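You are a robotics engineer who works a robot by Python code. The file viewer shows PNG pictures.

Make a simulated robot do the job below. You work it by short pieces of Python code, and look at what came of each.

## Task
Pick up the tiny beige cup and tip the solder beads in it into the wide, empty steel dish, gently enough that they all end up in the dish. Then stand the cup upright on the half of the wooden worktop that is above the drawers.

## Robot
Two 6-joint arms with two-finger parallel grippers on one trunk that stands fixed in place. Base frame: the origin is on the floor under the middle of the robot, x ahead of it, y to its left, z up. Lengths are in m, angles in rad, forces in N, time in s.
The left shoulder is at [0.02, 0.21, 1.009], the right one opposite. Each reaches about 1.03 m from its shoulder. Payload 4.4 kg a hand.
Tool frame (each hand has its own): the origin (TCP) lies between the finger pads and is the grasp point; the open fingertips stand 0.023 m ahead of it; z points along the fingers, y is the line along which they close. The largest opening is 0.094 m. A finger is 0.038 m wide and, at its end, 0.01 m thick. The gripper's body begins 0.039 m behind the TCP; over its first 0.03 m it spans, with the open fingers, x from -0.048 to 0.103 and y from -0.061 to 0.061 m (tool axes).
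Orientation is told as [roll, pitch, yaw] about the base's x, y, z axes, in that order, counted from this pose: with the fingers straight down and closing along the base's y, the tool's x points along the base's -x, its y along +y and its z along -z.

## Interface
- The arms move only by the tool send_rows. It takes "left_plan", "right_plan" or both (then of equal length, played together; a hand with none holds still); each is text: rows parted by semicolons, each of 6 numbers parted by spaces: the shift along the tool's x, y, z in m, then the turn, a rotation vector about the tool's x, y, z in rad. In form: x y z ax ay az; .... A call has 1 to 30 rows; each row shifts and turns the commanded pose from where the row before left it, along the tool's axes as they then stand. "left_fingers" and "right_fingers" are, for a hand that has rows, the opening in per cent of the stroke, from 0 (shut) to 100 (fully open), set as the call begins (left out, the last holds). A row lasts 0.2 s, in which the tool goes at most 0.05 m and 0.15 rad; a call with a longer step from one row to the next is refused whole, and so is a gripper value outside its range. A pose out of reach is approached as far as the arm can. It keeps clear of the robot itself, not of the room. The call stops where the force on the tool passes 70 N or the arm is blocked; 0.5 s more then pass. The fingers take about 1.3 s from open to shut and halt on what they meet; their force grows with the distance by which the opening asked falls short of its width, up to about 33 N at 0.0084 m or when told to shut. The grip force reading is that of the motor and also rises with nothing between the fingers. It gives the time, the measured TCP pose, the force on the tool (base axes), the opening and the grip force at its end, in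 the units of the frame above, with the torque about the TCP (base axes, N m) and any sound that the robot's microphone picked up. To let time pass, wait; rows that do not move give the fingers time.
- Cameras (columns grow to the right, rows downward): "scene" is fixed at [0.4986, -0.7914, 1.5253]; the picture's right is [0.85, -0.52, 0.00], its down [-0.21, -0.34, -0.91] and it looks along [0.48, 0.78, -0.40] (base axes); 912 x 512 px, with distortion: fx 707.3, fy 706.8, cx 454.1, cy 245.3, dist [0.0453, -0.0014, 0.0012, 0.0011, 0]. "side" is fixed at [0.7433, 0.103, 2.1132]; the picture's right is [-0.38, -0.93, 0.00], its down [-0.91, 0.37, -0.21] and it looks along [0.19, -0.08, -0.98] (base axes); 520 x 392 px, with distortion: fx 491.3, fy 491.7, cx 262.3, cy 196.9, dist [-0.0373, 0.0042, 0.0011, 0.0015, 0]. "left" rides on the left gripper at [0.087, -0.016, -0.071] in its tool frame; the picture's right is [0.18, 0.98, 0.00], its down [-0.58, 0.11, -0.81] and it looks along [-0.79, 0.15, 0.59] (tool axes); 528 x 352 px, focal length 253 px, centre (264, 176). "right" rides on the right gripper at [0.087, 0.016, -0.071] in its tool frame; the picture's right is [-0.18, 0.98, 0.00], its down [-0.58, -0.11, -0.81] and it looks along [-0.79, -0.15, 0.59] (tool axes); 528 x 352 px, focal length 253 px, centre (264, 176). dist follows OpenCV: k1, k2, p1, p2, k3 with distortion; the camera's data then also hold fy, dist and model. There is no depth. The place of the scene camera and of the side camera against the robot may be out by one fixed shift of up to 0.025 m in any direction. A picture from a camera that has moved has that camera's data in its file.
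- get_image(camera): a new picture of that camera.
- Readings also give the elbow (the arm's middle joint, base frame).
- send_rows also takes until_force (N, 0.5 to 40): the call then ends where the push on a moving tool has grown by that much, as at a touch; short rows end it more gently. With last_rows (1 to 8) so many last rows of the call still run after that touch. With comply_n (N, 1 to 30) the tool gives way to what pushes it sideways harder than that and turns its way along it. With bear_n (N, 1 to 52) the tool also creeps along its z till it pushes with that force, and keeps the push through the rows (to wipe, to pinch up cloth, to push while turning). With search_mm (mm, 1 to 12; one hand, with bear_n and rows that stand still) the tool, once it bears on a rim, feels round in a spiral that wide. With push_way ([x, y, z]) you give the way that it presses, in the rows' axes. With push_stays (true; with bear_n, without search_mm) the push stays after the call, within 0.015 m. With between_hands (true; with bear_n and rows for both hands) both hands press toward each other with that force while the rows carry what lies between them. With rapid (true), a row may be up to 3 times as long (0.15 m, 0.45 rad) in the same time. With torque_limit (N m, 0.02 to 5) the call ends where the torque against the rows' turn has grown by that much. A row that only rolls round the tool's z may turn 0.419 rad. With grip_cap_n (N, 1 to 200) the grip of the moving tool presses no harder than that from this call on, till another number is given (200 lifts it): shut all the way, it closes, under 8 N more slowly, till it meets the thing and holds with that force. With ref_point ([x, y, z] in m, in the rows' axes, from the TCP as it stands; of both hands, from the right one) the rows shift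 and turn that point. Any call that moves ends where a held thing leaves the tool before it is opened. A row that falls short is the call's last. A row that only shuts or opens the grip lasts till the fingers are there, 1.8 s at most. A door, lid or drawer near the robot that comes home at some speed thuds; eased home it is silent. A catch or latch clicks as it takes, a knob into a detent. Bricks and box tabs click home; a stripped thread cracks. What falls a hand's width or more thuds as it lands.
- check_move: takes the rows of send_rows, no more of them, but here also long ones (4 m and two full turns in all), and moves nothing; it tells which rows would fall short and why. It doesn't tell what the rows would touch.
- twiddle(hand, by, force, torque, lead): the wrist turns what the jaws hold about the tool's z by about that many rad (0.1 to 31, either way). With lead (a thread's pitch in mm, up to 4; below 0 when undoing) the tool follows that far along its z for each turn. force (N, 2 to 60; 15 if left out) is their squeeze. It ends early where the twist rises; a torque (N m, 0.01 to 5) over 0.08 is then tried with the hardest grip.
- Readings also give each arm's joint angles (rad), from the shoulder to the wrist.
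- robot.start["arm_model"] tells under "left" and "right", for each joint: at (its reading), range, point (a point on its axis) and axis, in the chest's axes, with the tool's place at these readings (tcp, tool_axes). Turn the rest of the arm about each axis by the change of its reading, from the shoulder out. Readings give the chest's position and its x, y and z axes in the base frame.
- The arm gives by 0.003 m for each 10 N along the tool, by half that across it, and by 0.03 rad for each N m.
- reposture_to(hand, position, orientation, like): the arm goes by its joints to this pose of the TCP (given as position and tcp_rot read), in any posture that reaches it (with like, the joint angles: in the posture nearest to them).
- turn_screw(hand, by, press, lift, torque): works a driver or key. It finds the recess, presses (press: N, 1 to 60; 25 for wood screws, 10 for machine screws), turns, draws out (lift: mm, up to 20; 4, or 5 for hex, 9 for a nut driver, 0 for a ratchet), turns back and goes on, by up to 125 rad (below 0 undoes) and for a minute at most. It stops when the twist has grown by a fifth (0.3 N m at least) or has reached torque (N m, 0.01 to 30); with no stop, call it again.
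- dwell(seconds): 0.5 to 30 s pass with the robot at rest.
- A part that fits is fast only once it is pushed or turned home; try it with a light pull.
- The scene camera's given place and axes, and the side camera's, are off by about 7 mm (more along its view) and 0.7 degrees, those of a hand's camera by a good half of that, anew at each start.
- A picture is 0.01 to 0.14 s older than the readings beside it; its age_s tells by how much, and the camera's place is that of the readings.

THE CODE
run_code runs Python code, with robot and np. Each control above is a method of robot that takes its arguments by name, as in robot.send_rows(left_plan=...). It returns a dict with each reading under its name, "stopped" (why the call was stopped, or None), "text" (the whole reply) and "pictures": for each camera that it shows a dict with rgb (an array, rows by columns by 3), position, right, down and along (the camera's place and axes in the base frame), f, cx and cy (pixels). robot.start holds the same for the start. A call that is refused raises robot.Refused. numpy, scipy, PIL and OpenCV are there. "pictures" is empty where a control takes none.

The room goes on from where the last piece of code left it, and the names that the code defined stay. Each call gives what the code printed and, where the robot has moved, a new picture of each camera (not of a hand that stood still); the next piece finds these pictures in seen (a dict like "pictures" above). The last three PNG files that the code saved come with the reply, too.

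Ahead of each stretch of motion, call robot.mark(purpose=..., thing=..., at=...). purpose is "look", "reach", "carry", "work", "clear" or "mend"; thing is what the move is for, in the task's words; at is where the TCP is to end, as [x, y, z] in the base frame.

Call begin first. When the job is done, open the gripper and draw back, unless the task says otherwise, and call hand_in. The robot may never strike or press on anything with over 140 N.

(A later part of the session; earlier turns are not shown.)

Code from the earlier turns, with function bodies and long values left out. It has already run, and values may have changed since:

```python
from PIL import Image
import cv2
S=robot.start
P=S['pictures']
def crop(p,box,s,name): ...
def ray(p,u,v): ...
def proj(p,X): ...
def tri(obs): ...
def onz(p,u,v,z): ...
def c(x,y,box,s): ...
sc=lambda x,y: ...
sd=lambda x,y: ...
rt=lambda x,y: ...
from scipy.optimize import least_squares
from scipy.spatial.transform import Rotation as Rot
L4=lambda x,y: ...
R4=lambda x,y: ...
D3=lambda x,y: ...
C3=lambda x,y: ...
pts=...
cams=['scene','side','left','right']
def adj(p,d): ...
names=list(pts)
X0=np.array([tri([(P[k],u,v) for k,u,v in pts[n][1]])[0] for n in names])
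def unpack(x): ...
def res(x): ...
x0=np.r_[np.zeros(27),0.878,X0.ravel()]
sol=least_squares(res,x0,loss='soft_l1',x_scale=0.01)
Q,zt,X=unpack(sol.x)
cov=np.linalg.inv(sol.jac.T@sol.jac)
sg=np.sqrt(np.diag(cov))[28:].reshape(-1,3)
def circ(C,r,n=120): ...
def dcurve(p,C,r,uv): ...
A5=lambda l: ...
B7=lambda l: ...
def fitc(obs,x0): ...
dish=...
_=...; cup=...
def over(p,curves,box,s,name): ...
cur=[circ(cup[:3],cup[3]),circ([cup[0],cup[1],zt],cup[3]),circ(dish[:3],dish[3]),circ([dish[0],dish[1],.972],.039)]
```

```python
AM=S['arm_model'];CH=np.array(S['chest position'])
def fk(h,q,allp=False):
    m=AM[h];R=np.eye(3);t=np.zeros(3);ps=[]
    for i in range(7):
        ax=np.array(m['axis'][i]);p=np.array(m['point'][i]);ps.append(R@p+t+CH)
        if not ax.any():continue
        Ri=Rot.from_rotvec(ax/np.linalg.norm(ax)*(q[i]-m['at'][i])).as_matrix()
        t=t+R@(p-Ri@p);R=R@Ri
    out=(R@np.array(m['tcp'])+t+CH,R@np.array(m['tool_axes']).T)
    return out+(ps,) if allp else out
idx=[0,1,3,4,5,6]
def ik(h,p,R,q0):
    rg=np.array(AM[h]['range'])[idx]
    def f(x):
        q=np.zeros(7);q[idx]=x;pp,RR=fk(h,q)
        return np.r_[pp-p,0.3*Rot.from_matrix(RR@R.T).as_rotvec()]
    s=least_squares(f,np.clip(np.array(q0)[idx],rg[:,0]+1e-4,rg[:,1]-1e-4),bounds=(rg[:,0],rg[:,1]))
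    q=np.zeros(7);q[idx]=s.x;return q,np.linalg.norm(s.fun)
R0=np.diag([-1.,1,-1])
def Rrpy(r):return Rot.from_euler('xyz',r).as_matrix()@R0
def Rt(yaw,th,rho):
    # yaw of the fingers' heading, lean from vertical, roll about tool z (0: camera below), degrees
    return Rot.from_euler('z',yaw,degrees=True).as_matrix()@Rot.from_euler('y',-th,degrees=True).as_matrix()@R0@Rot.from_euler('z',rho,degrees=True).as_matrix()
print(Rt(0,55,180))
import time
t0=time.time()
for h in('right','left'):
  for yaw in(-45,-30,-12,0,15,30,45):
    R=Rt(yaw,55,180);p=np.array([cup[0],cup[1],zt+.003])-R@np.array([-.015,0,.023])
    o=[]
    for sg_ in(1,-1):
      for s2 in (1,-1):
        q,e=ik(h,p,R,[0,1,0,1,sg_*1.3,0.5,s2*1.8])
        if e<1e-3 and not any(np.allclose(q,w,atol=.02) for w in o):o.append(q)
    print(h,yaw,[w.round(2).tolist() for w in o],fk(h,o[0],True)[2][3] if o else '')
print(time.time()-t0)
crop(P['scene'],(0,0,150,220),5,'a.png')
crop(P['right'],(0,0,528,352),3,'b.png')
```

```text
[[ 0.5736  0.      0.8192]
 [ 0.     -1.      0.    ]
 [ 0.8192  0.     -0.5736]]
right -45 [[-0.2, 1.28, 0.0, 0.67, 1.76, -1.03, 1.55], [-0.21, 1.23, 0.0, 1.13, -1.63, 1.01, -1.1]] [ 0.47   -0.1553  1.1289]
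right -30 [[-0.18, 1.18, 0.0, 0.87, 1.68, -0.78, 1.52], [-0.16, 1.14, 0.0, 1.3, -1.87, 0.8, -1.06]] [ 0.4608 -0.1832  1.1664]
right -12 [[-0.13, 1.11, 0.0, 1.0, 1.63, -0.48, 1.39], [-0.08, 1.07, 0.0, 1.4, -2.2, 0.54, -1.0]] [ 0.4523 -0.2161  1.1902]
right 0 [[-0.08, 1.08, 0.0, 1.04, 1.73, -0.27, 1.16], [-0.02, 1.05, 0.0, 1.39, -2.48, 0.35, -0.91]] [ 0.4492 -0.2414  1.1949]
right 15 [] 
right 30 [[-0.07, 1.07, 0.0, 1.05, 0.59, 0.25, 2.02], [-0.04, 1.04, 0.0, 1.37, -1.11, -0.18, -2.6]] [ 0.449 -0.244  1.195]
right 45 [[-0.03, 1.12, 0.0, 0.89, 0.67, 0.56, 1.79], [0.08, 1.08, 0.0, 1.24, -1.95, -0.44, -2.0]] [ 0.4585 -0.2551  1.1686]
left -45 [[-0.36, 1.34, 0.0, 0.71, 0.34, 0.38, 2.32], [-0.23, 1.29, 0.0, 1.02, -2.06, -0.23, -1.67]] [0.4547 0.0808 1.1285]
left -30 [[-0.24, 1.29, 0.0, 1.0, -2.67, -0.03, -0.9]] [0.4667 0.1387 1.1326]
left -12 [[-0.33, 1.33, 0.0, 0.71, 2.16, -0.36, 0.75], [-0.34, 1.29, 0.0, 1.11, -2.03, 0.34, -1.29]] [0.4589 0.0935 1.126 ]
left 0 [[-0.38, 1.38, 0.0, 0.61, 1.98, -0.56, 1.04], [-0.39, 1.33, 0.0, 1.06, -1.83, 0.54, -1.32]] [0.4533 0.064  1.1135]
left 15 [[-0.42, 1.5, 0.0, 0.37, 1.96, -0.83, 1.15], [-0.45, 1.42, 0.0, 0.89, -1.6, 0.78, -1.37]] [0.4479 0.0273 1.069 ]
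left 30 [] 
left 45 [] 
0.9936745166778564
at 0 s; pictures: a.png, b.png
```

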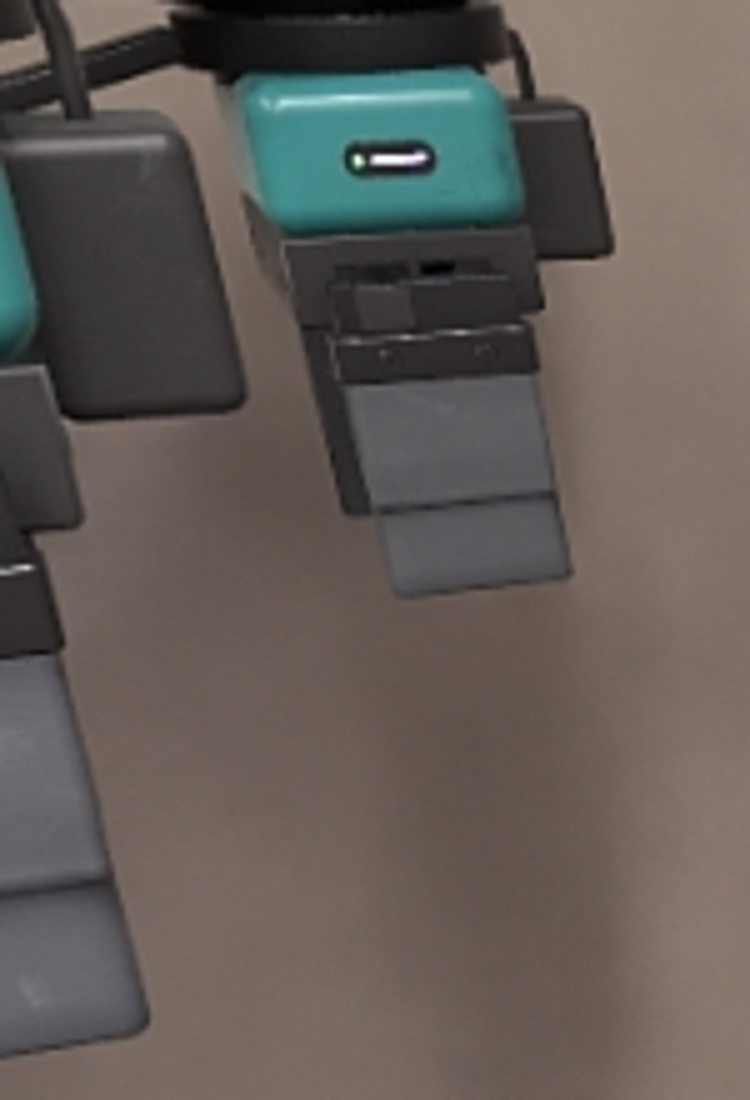

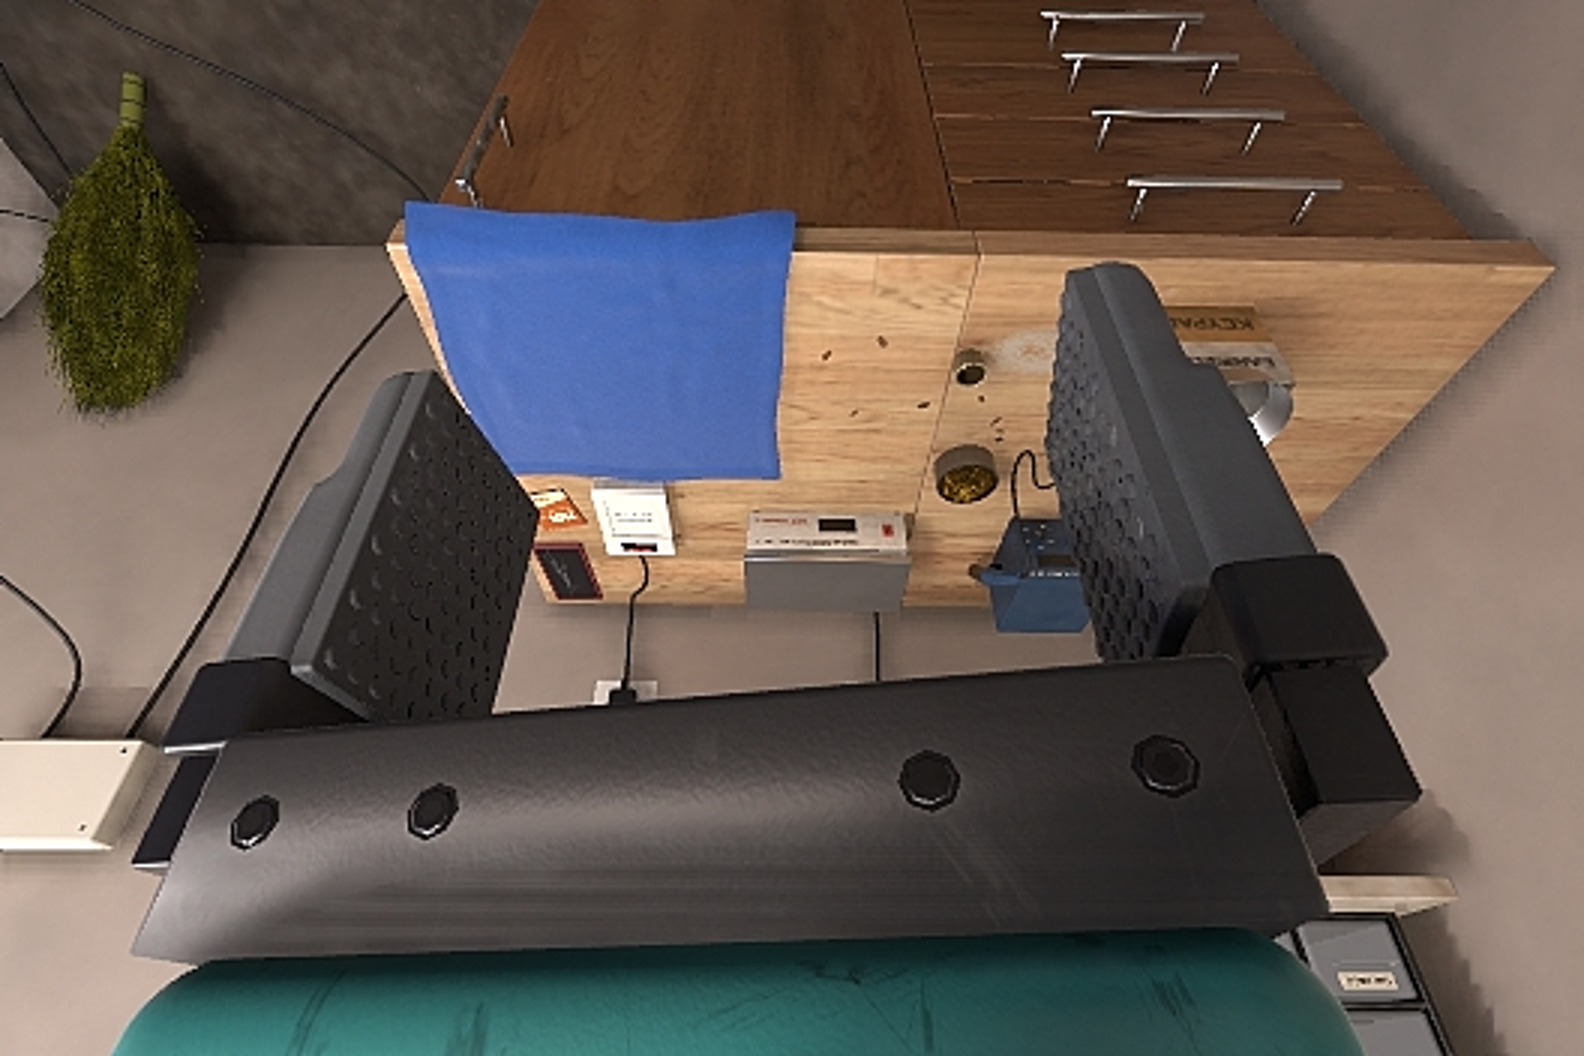

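```python
def pose(r,h):return np.array(r[h+'_position']),Rrpy(r[h+'_tcp_rot'])
def boxl(x0,x1,y0,y1,z0,z1):
    a=[[x0,y0],[x1,y0],[x1,y1],[x0,y1],[x0,y0]]
    return [np.array([w+[z] for w in a]) for z in(z0,z1)]+[np.array([w+[z0],w+[z1]]) for w in a[:4]]
def handl(p,R,w):
    l=boxl(-.019,.019,w/2,w/2+.01,-.023,.023)+boxl(-.019,.019,-w/2-.01,-w/2,-.023,.023)
    return [p+q@R.T for q in l]
pl,Rl=pose(S,'left');pr,Rr=pose(S,'right')
over(Q['scene'],handl(pl,Rl,.094)+handl(pr,Rr,.094),(0,0,150,220),5,'a.png')
over(Q['right'],handl(pr,Rr,.094),(0,0,528,352),3,'b.png')
def ontool(pc,u,v,p,R,ax,val):
    o,r=ray(pc,u,v);o=R.T@(o-p);r=R.T@r;return o+r*(val-o[ax])/r[ax]
for n,(x,y),yy in[('rail tl',(283,242),-.05),('rail tr',(530,227),-.05),('rail br',(545,308),-.05),('rail bl',(302,328),-.05),('box br',(614,254),-.02),('box tr',(586,100),-.02),('tip l',(394,598),-.055),('tip r',(573,578),-.055),('ring l',(170,15),0),('ring r',(505,10),0)]:
    print(n,ontool(Q['scene'],*c(x,y,(0,0),5),pl,Rl,1,yy))
for n,(x,y),yy in[('a',(436,372),-.047),('b',(537,510),-.047),('c',(300,672),-.047),('d',(1066,272),.047),('e',(1046,440),.047),('f',(1178,595),.047)]:
    print(n,ontool(P['right'],*c(x,y,(0,0),3),pr,Rr,1,yy))
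for n,(x,y) in[('a',(228,742)),('b',(1232,657))]:
    print(n,ontool(P['right'],*c(x,y,(0,0),3),pr,Rr,2,-.039))
print(Rr.T@(P['right']['position']-pr),Rl.T@(P['left']['position']-pl))
```

```text
rail tl [ 0.0279 -0.05   -0.0603]
rail tr [-0.0233 -0.05   -0.0604]
rail br [-0.023  -0.05   -0.0418]
rail bl [ 0.0281 -0.05   -0.041 ]
box br [-0.0441 -0.02   -0.0491]
box tr [-0.0444 -0.02   -0.0854]
tip l [ 0.0222 -0.055   0.0219]
tip r [-0.0168 -0.055   0.0216]
ring l [ 0.0372  0.     -0.1059]
ring r [-0.033  0.    -0.105]
a [ 0.0227 -0.047   0.0089]
b [-0.0094 -0.047   0.0084]
c [ 0.0243 -0.047  -0.0384]
d [0.0025 0.047  0.036 ]
e [-0.0387  0.047   0.0359]
f [ 0.002   0.047  -0.0262]
a [ 0.0098 -0.0681 -0.039 ]
b [ 0.0116  0.0464 -0.039 ]
[ 0.0858  0.0164 -0.0729] [ 0.0867 -0.0164 -0.0704]
at 0 s; pictures: a.png, b.png
```

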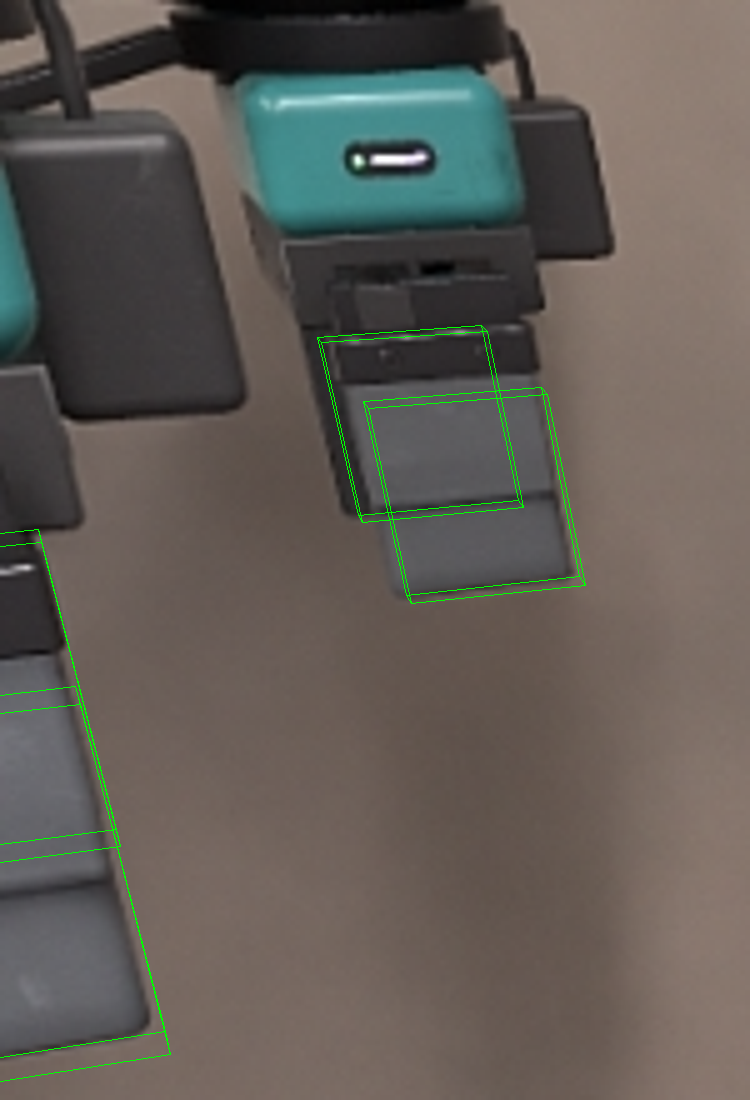

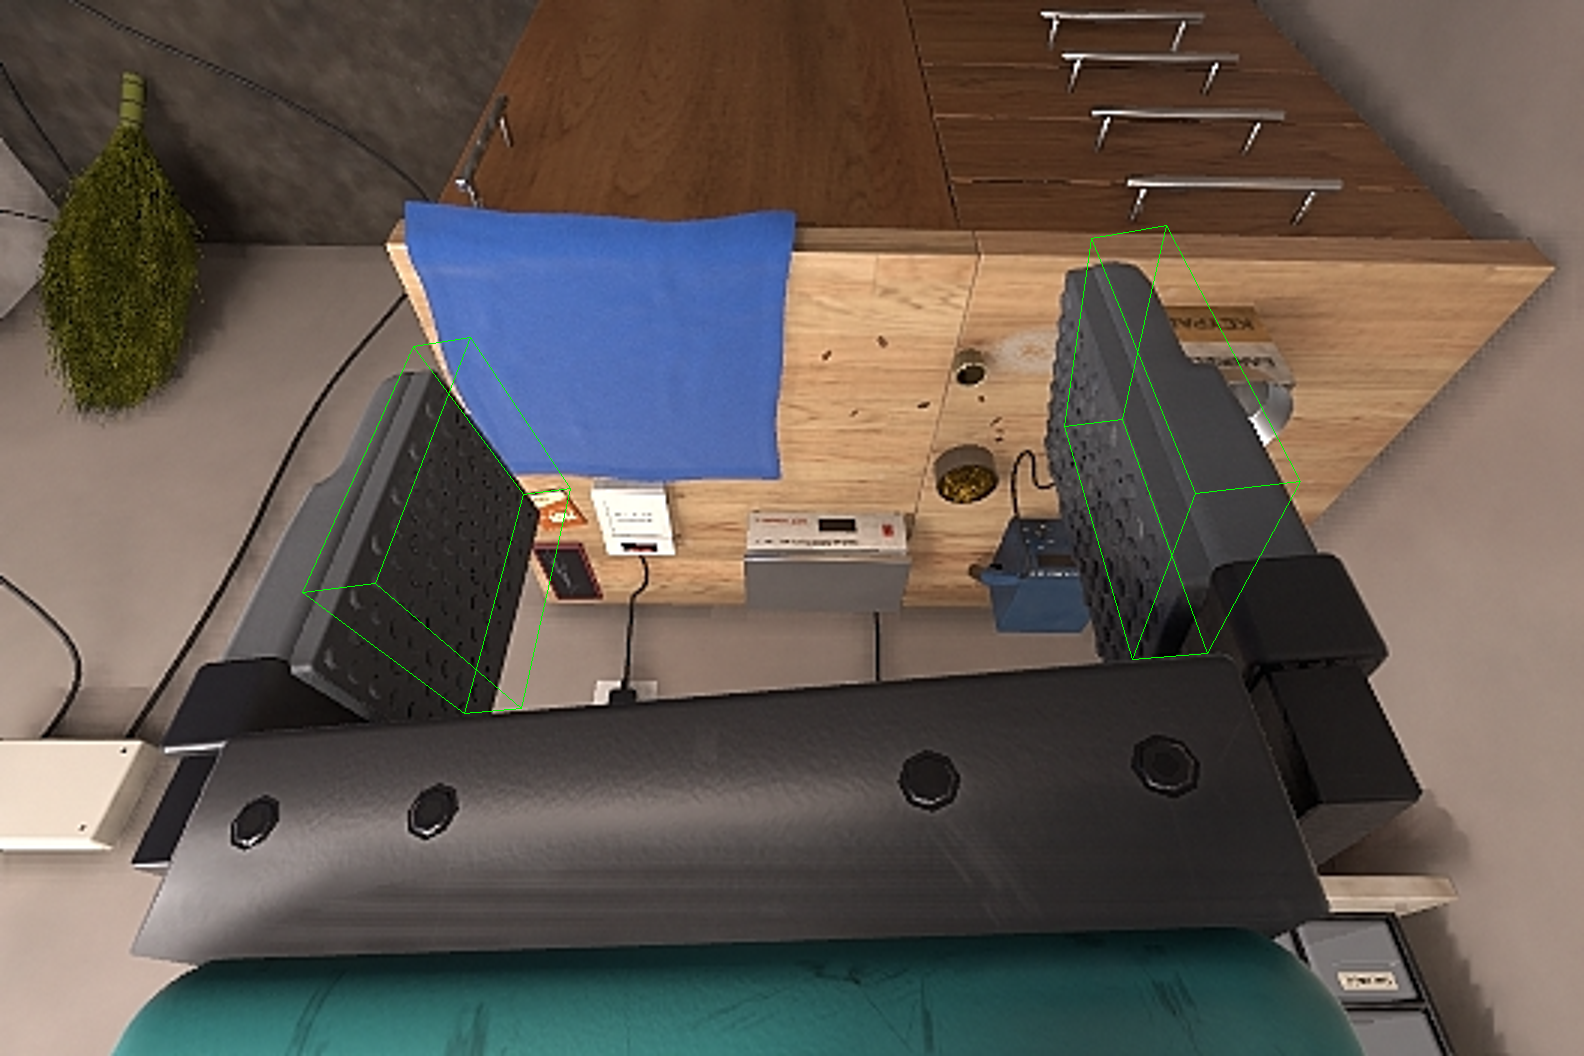

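```python
over(P['left'],handl(pl,Rl,.094),(0,0,528,352),3,'b.png')
TH0=58
def cupgeom(th0,fwd=0.0,clr=.003):
    t=np.radians(th0);a=np.array([np.sin(t),0,-np.cos(t)]);f=np.array([np.cos(t),0,np.sin(t)])
    base=np.array([-.019,0,.023])-clr*a-fwd*f
    return a,f,base
a_,f_,base_=cupgeom(TH0,.001)
lip_=base_+.021*a_+.015*f_
for yaw in(-5,0,5,10):
    R=Rt(yaw,TH0,180);p=np.array([cup[0],cup[1],zt])-R@base_
    q,e=ik('left',p,R,[-.39,1.33,0,1.06,-1.83,.54,-1.32]);print(yaw,q,e)
    for th,rho in[(58,180),(50,140),(40,100),(32,60),(27,25),(30,5),(40,0),(50,0),(57,0)]:
        R=Rt(yaw,th,rho);p=dish[:3]+[.008,0,0]-R@lip_
        q,e=ik('left',p,R,q);print('  ',th,rho,round(np.degrees(np.arccos((R@a_)[2]))),q.round(2),round(e,4))
```

```text
-5 [-0.3574  1.3072  0.      1.0992 -2.048   0.468  -1.1863] 4.8029778511590865e-09
code9:15: RuntimeWarning: invalid value encountered in arccos
  q,e=ik('left',p,R,q);print('  ',th,rho,round(np.degrees(np.arccos((R@a_)[2]))),q.round(2),round(e,4))
Traceback (most recent call last):
  File "code9", line 15, in <module>
    q,e=ik('left',p,R,q);print('  ',th,rho,round(np.degrees(np.arccos((R@a_)[2]))),q.round(2),round(e,4))
                                           ~~~~~^^^^^^^^^^^^^^^^^^^^^^^^^^^^^^^^^^
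ValueError: cannot convert float NaN to integer
at 0 s; pictures: b.png
```

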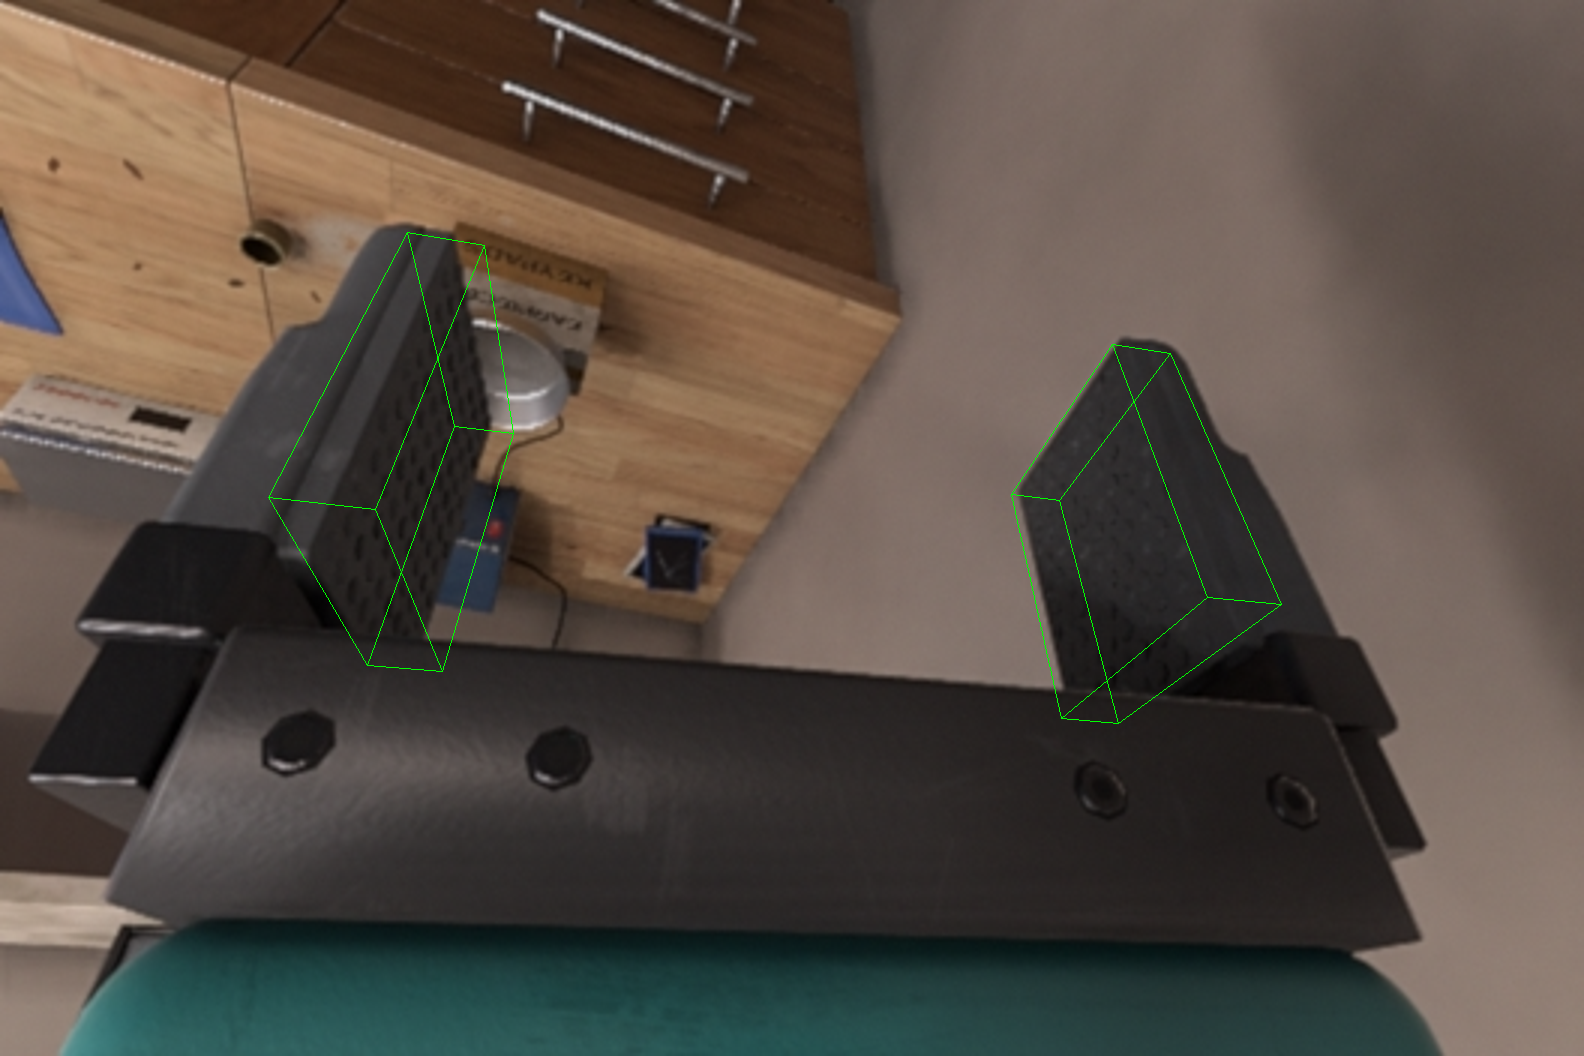

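```python
tilt=lambda R:float(np.degrees(np.arccos(np.clip((R@a_)[2],-1,1))))
for yaw in(0,8):
    R=Rt(yaw,TH0,180);p=np.array([cup[0],cup[1],zt])-R@base_
    q,e=ik('left',p,R,[-.39,1.33,0,1.06,-1.83,.54,-1.32]);print(yaw,q,e)
    for th,rho in[(58,180),(50,140),(40,100),(32,60),(27,25),(30,5),(40,0),(50,0),(57,0)]:
        R=Rt(yaw,th,rho);p=dish[:3]+[.008,0,0]-R@lip_
        q,e=ik('left',p,R,q);print('  ',th,rho,round(tilt(R)),q.round(2),round(e,4))
def rows(p0,R0_,path):
    out=[];p,R=p0,R0_
    for pp,RR in path:
        out.append(np.r_[R.T@(pp-p),Rot.from_matrix(R.T@RR).as_rotvec()]);p,R=pp,RR
    out=np.array(out)
    print('rows',len(out),'max step',np.linalg.norm(out[:,:3],axis=1).max().round(4),np.linalg.norm(out[:,3:],axis=1).max().round(4))
    return '; '.join(' '.join('%.6f'%v for v in r) for r in out)
def ease(n,a=.18):
    t=(np.arange(n)+.5)/n;v=np.minimum(1,np.minimum(t,1-t)/a);return np.cumsum(v)/v.sum()
YAW=3
Rg=Rt(YAW,TH0,180);pg=np.array([cup[0],cup[1],zt])-Rg@base_
ppre=pg+np.array([-.035,0,.045])
print(pg,ppre)
path=[]
ctrl=(pl+ppre)/2+np.array([0,-.04,.02])
for s in ease(29):
    path.append(((1-s)**2*pl+2*s*(1-s)*ctrl+s*s*ppre,Rt(YAW+ 20*np.sin(np.pi*s)-YAW*(1-s),TH0*s,180*s+20*np.sin(np.pi*s))))
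q=S['left_joint angles']
for p,R in path:
    q,e=ik('left',p,R,q);print(p,q.round(2),round(e,4),fk('left',q,True)[2][5].round(2))
plan=rows(pl,Rl,path)
print(robot.check_move(left_plan=plan)['text'])
```

```text
0 [-0.3806  1.326   0.      1.0742 -1.9536  0.5487 -1.2134] 3.587058032791804e-14
   58 180 0 [-0.19  0.96  0.    1.41 -2.17  0.42 -1.13] 0.0
   50 140 33 [-0.24  0.97  0.    1.36 -1.66  0.41 -0.89] 0.0
   40 100 60 [-0.3   1.02  0.    1.15 -0.99  0.56 -0.81] 0.0
   32 60 77 [-0.32  1.1   0.    0.91 -0.68  0.78 -0.43] 0.0
   27 25 83 [-0.32  1.17  0.    0.71 -0.56  0.96  0.05] 0.0
   30 5 88 [-0.32  1.12  0.    0.83 -0.62  0.85  0.47] 0.0
   40 0 98 [-0.3   1.02  0.    1.13 -0.97  0.57  0.9 ] 0.0
   50 0 108 [-0.24  0.97  0.    1.33 -1.61  0.41  1.51] 0.0
   57 0 115 [-0.2   0.96  0.    1.39 -2.08  0.41  1.93] 0.0
8 [-0.4158  1.3665  0.      1.0062 -1.812   0.6751 -1.2538] 2.954575908590144e-11
   58 180 0 [-0.23  0.98  0.    1.4  -2.02  0.56 -1.16] 0.0
   50 140 33 [-0.27  0.99  0.    1.32 -1.62  0.54 -0.82] 0.0
   40 100 60 [-0.32  1.04  0.    1.13 -1.07  0.64 -0.63] 0.0
   32 60 77 [-0.33  1.12  0.    0.89 -0.76  0.84 -0.24] 0.0
   27 25 83 [-0.33  1.19  0.    0.69 -0.62  1.01  0.22] 0.0
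   30 5 88 [-0.33  1.14  0.    0.81 -0.7   0.9   0.65] 0.0
   40 0 98 [-0.31  1.04  0.    1.11 -1.05  0.65  1.09] 0.0
   50 0 108 [-0.27  1.    0.    1.3  -1.59  0.54  1.58] 0.0
   57 0 115 [-0.24  0.99  0.    1.37 -1.95  0.54  1.91] 0.0
[ 0.8954 -0.1342  0.904 ] [ 0.8604 -0.1342  0.949 ]
[0.5863 0.2138 1.3247] [-0.4   0.38  0.    1.23 -0.32  1.66  0.38] 0.0 [0.59 0.21 1.5 ]
[0.5896 0.2086 1.3207] [-0.4   0.39  0.    1.24 -0.33  1.63  0.35] 0.0 [0.59 0.21 1.5 ]
[0.5952 0.2    1.3138] [-0.41  0.39  0.    1.26 -0.34  1.6   0.3 ] 0.0 [0.59 0.2  1.49]
[0.6029 0.1881 1.3042] [-0.42  0.4   0.    1.28 -0.35  1.54  0.23] 0.0 [0.59 0.19 1.48]
[0.6129 0.1731 1.2918] [-0.43  0.42  0.    1.31 -0.37  1.48  0.15] 0.0 [0.59 0.17 1.47]
[0.6245 0.1558 1.2772] [-0.45  0.44  0.    1.34 -0.4   1.41  0.06] 0.0 [0.6  0.15 1.45]
[0.636  0.1388 1.2625] [-0.46  0.46  0.    1.37 -0.44  1.34 -0.03] 0.0 [0.6  0.13 1.44]
[0.6476 0.1222 1.2476] [-0.47  0.49  0.    1.39 -0.48  1.28 -0.12] 0.0 [0.61 0.11 1.42]
[0.6592 0.1058 1.2326] [-0.49  0.51  0.    1.41 -0.53  1.22 -0.2 ] 0.0 [0.61 0.09 1.4 ]
[0.6707 0.0897 1.2175] [-0.5   0.54  0.    1.43 -0.58  1.17 -0.28] 0.0 [0.62 0.07 1.39]
[0.6823 0.0738 1.2022] [-0.51  0.58  0.    1.44 -0.64  1.12 -0.36] 0.0 [0.62 0.05 1.37]
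[0.6939 0.0583 1.1868] [-0.51  0.61  0.    1.45 -0.7   1.07 -0.43] 0.0 [0.63 0.03 1.35]
[0.7054 0.043  1.1712] [-0.52  0.65  0.    1.46 -0.76  1.03 -0.5 ] 0.0 [0.63 0.02 1.33]
[0.717  0.028  1.1555] [-0.52  0.69  0.    1.46 -0.83  1.   -0.57] 0.0 [ 0.64 -0.    1.31]
[0.7286 0.0133 1.1396] [-0.53  0.72  0.    1.46 -0.9   0.96 -0.64] 0.0 [ 0.65 -0.02  1.29]
[ 0.7402 -0.0011  1.1236] [-0.53  0.76  0.    1.46 -0.97  0.93 -0.7 ] 0.0 [ 0.65 -0.04  1.27]
[ 0.7517 -0.0152  1.1075] [-0.53  0.8   0.    1.45 -1.04  0.9  -0.76] 0.0 [ 0.66 -0.05  1.25]
[ 0.7633 -0.0291  1.0912] [-0.52  0.84  0.    1.45 -1.12  0.87 -0.82] 0.0 [ 0.66 -0.07  1.23]
[ 0.7749 -0.0427  1.0748] [-0.52  0.88  0.    1.44 -1.2   0.84 -0.87] 0.0 [ 0.67 -0.08  1.21]
[ 0.7864 -0.0559  1.0583] [-0.51  0.92  0.    1.43 -1.29  0.81 -0.92] 0.0 [ 0.67 -0.09  1.19]
[ 0.798  -0.069   1.0416] [-0.5   0.96  0.    1.41 -1.38  0.79 -0.96] 0.0 [ 0.68 -0.1   1.17]
[ 0.8096 -0.0817  1.0247] [-0.49  1.01  0.    1.39 -1.48  0.76 -1.  ] 0.0 [ 0.68 -0.11  1.14]
[ 0.8211 -0.0941  1.0077] [-0.48  1.05  0.    1.37 -1.58  0.73 -1.04] 0.0 [ 0.69 -0.12  1.12]
[ 0.8327 -0.1063  0.9906] [-0.47  1.09  0.    1.34 -1.68  0.7  -1.08] 0.0 [ 0.69 -0.13  1.1 ]
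[ 0.8427 -0.1165  0.9757] [-0.45  1.13  0.    1.31 -1.77  0.68 -1.1 ] 0.0 [ 0.7  -0.13  1.08]
[ 0.8504 -0.1244  0.9641] [-0.44  1.16  0.    1.28 -1.84  0.66 -1.12] 0.0 [ 0.7  -0.14  1.06]
[ 0.856  -0.1299  0.9557] [-0.43  1.19  0.    1.26 -1.9   0.65 -1.14] 0.0 [ 0.71 -0.14  1.05]
[ 0.8593 -0.1331  0.9507] [-0.43  1.2   0.    1.25 -1.93  0.64 -1.15] 0.0 [ 0.71 -0.14  1.05]
[ 0.8604 -0.1342  0.949 ] [-0.43  1.21  0.    1.24 -1.94  0.64 -1.15] 0.0 [ 0.71 -0.14  1.04]
rows 29 max step 0.0254 0.1382
every row is in reach
at 0 s; pictures: scene, side
```

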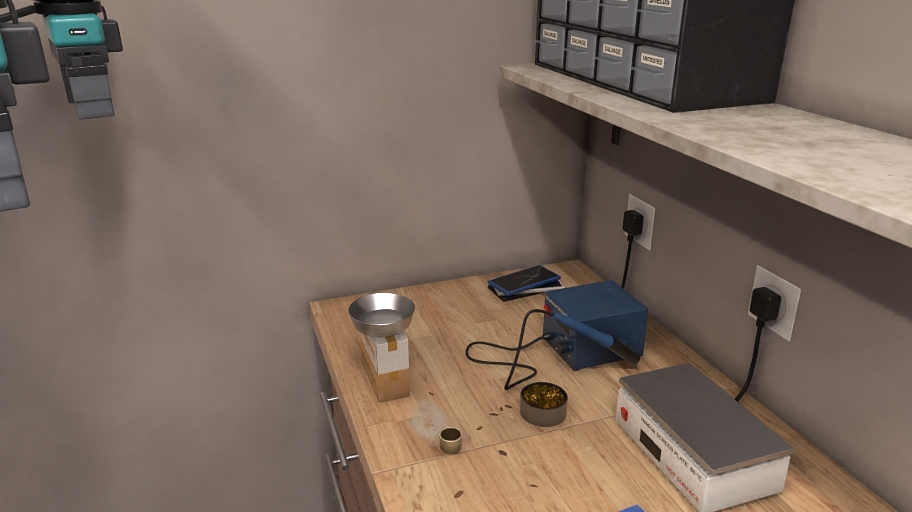

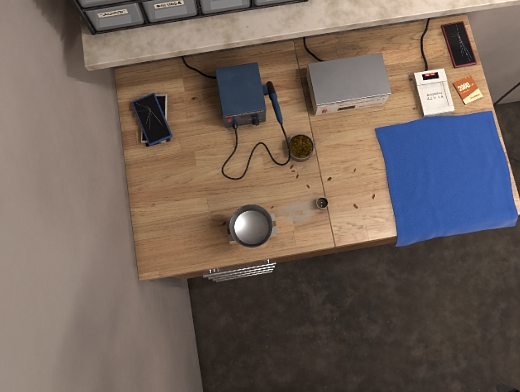

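```python
robot.mark(purpose='reach',thing='tiny beige cup',at=pg.round(4).tolist())
r1=robot.send_rows(left_plan=plan,left_fingers=58)
cmd=path[-1]
print(r1['text']);p1,R1=pose(r1,'left');print(p1-cmd[0],Rot.from_matrix(R1@cmd[1].T).as_rotvec())
```

```text
t: 6.2
left_position: [0.8616, -0.1339, 0.9474]
left_tcp_rot: [-0.004, 1.013, -3.09]
left_contact_force: [-0.1, -0.9, -0.5]
left_torque: [-0.01, 0.0, -0.02]
left_width: 0.0548
left_grip_force: 0.0
left_joint angles: [-0.426, 1.211, 0.0, 1.239, -1.939, 0.639, -1.15]
left_elbow: [0.4319, 0.0767, 1.1907]
right_position: [0.4784, -0.2277, 1.3673]
right_tcp_rot: [0.0, 0.0, 0.0]
right_contact_force: [-0.5, 0.0, 0.0]
right_torque: [0.0, 0.01, 0.0]
right_width: 0.0939
right_grip_force: 0.0
right_joint angles: [-0.487, 0.154, 0.0, 1.438, -0.311, 1.712, 0.468]
right_elbow: [0.119, -0.3175, 1.4569]
left joints allow a turn about the tool's z of: [1.745, -4.014]
chest position: [-0.0005, -0.0001, 1.0086]
chest axes: [[1.0, 0.0, 0.0], [0.0, 1.0, 0.0], [0.0, 0.0, 1.0]]
[ 0.0012  0.0003 -0.0016] [ 0.0022 -0.0006  0.0026]
at 6 s; pictures: scene, left, side
```

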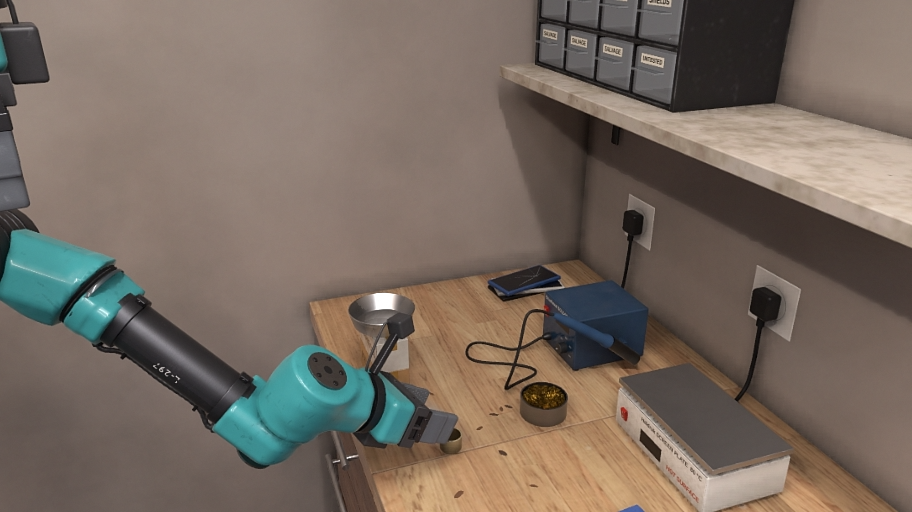

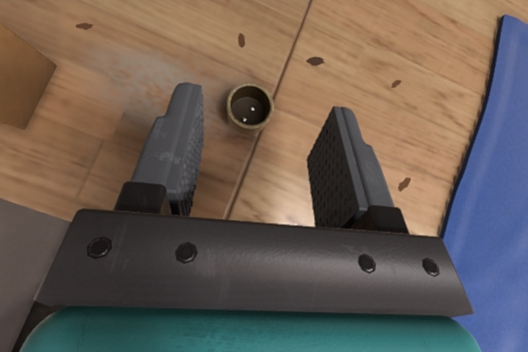

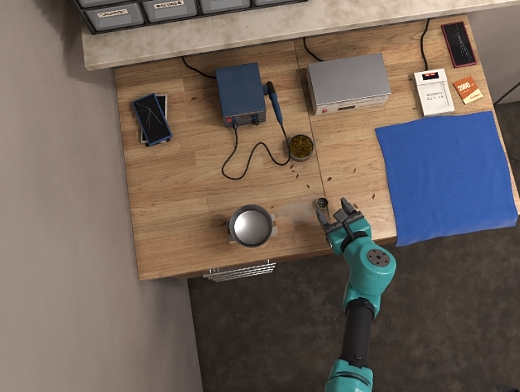

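```python
P1=dict(seen)
def withrgb(q,p):d=dict(q);d['rgb']=p['rgb'];return d
crop(P1['left'],(0,0,528,240),3,'a.png')
crop(P1['left'],(160,65,380,185),7,'b.png')
over(withrgb(Q['scene'],P1['scene']),handl(p1,R1,.0548),(340,300,480,470),7,'c.png')
```

```text
at 6 s; pictures: a.png, b.png, c.png
```

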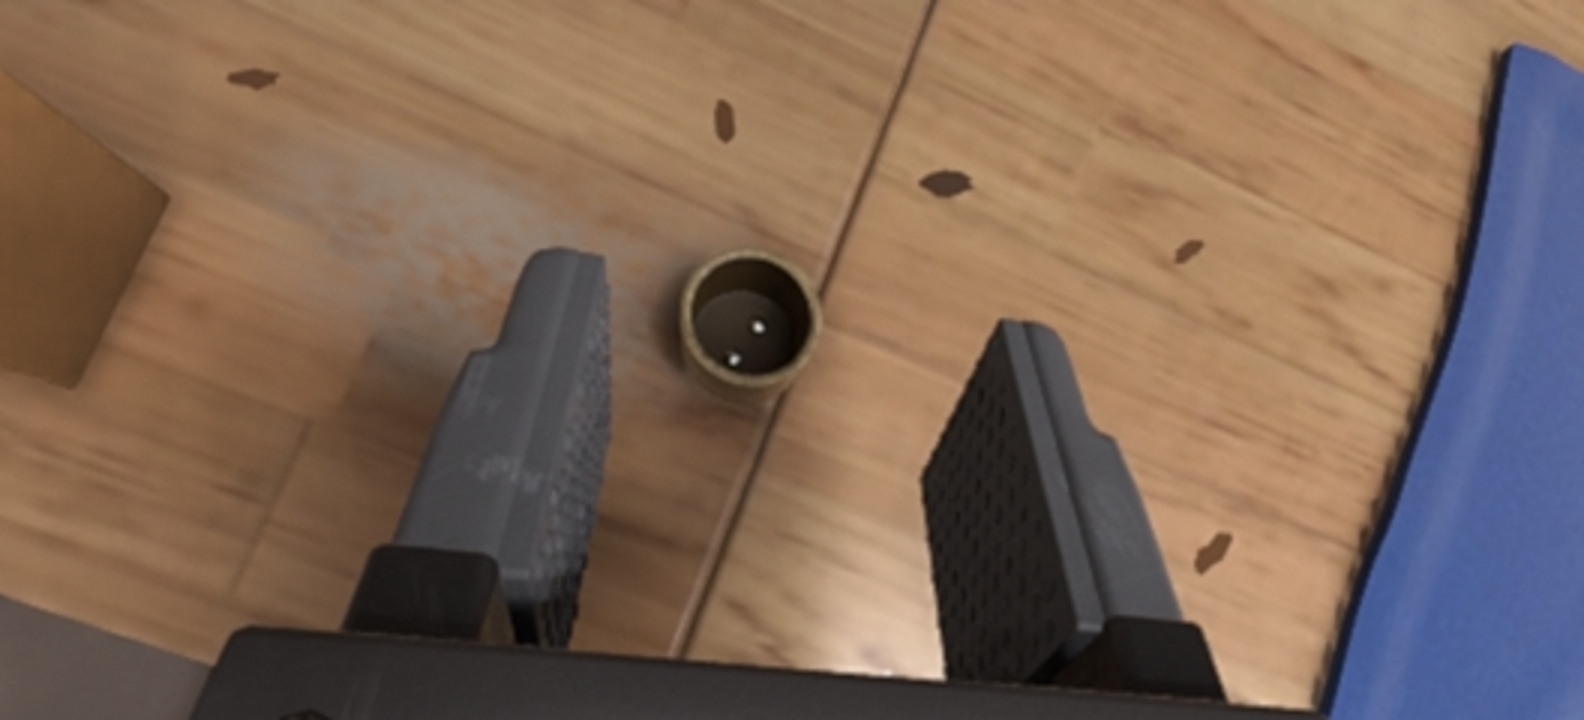

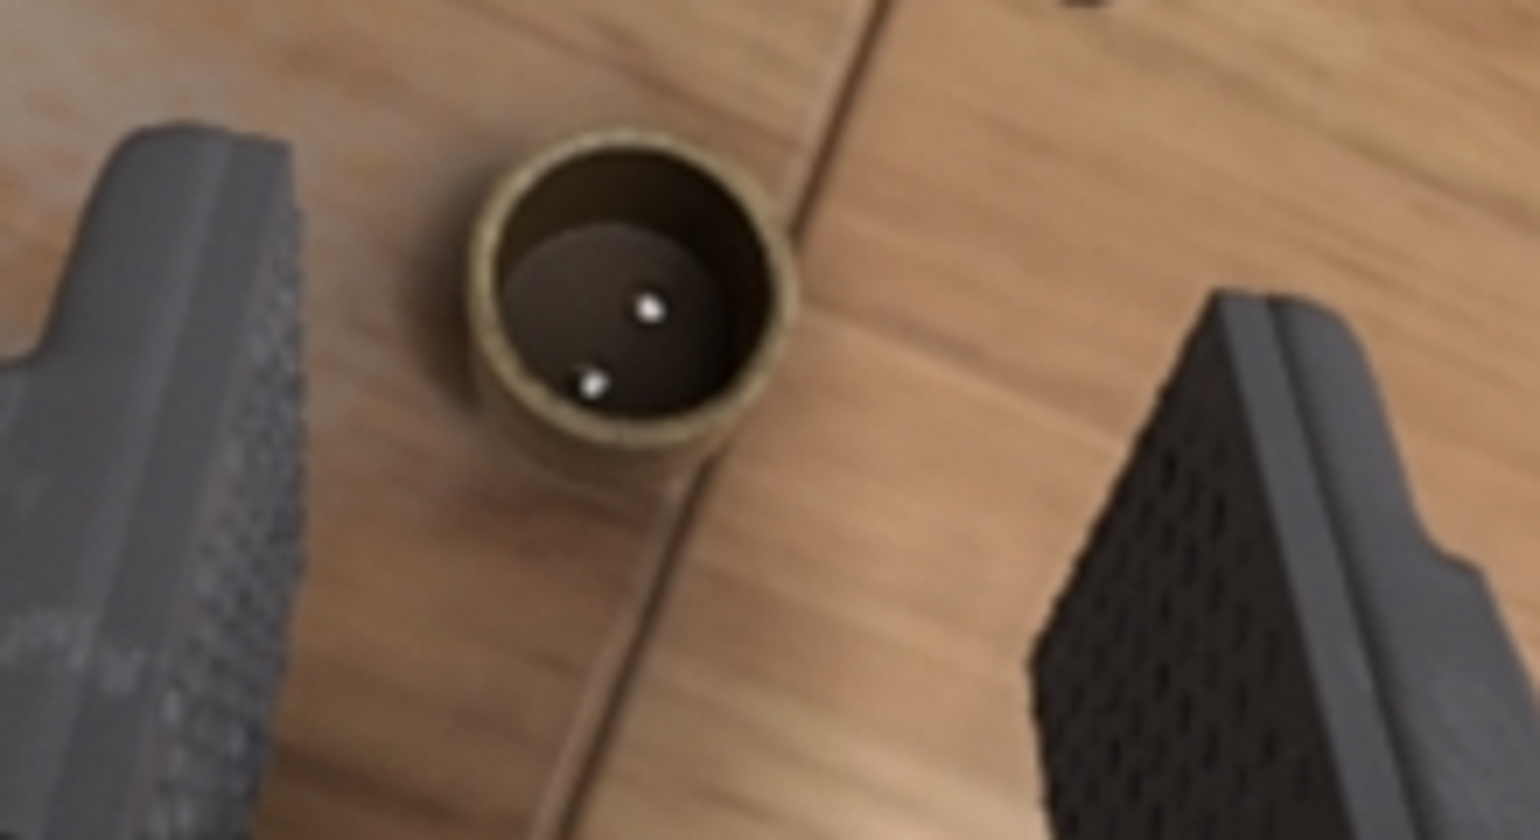

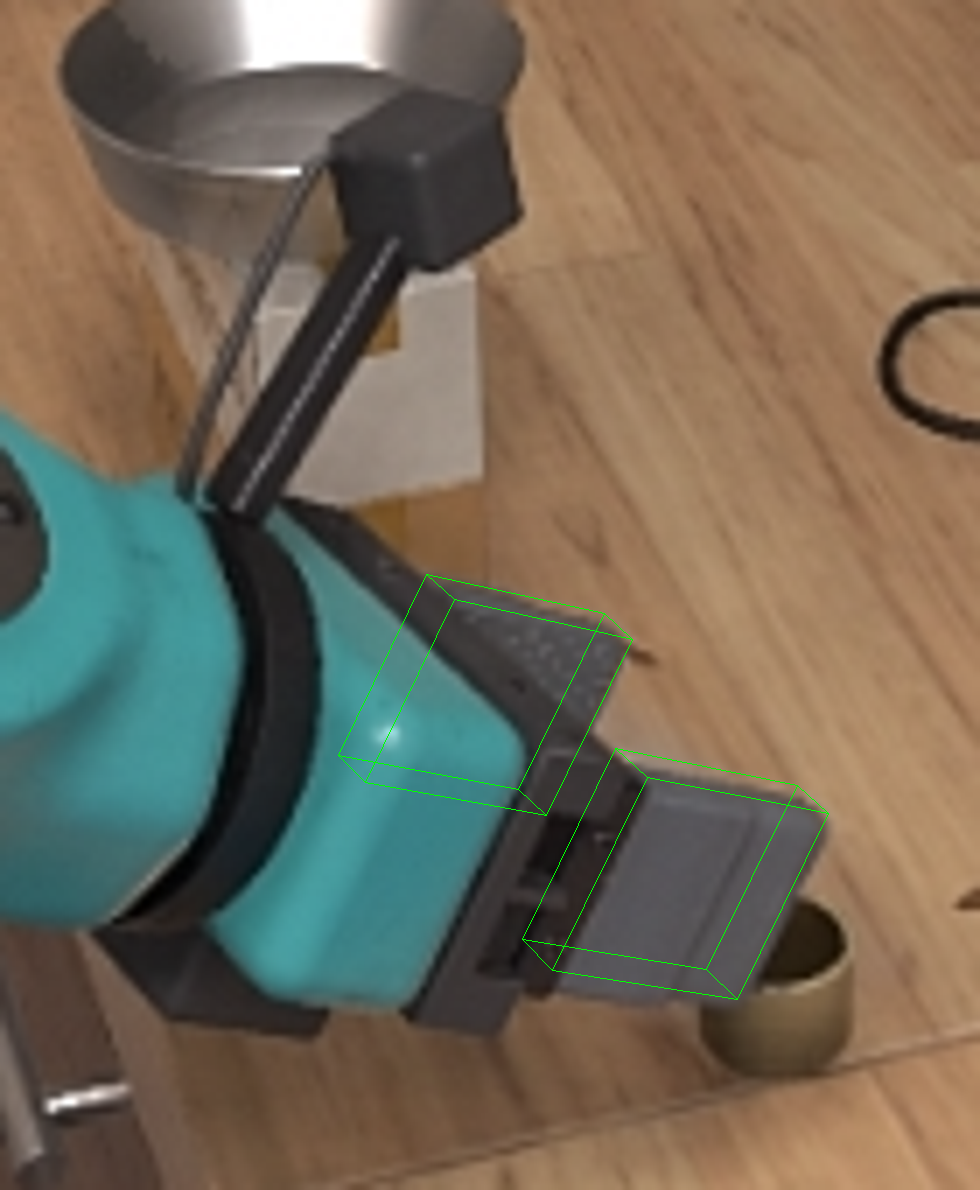

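```python
over(withrgb(Q['side'],P1['side']),handl(p1,R1,.0548),(300,185,380,255),14,'d.png')
crop(P1['scene'],(400,390,480,465),14,'e.png')
```

```text
at 6 s; pictures: d.png, e.png
```

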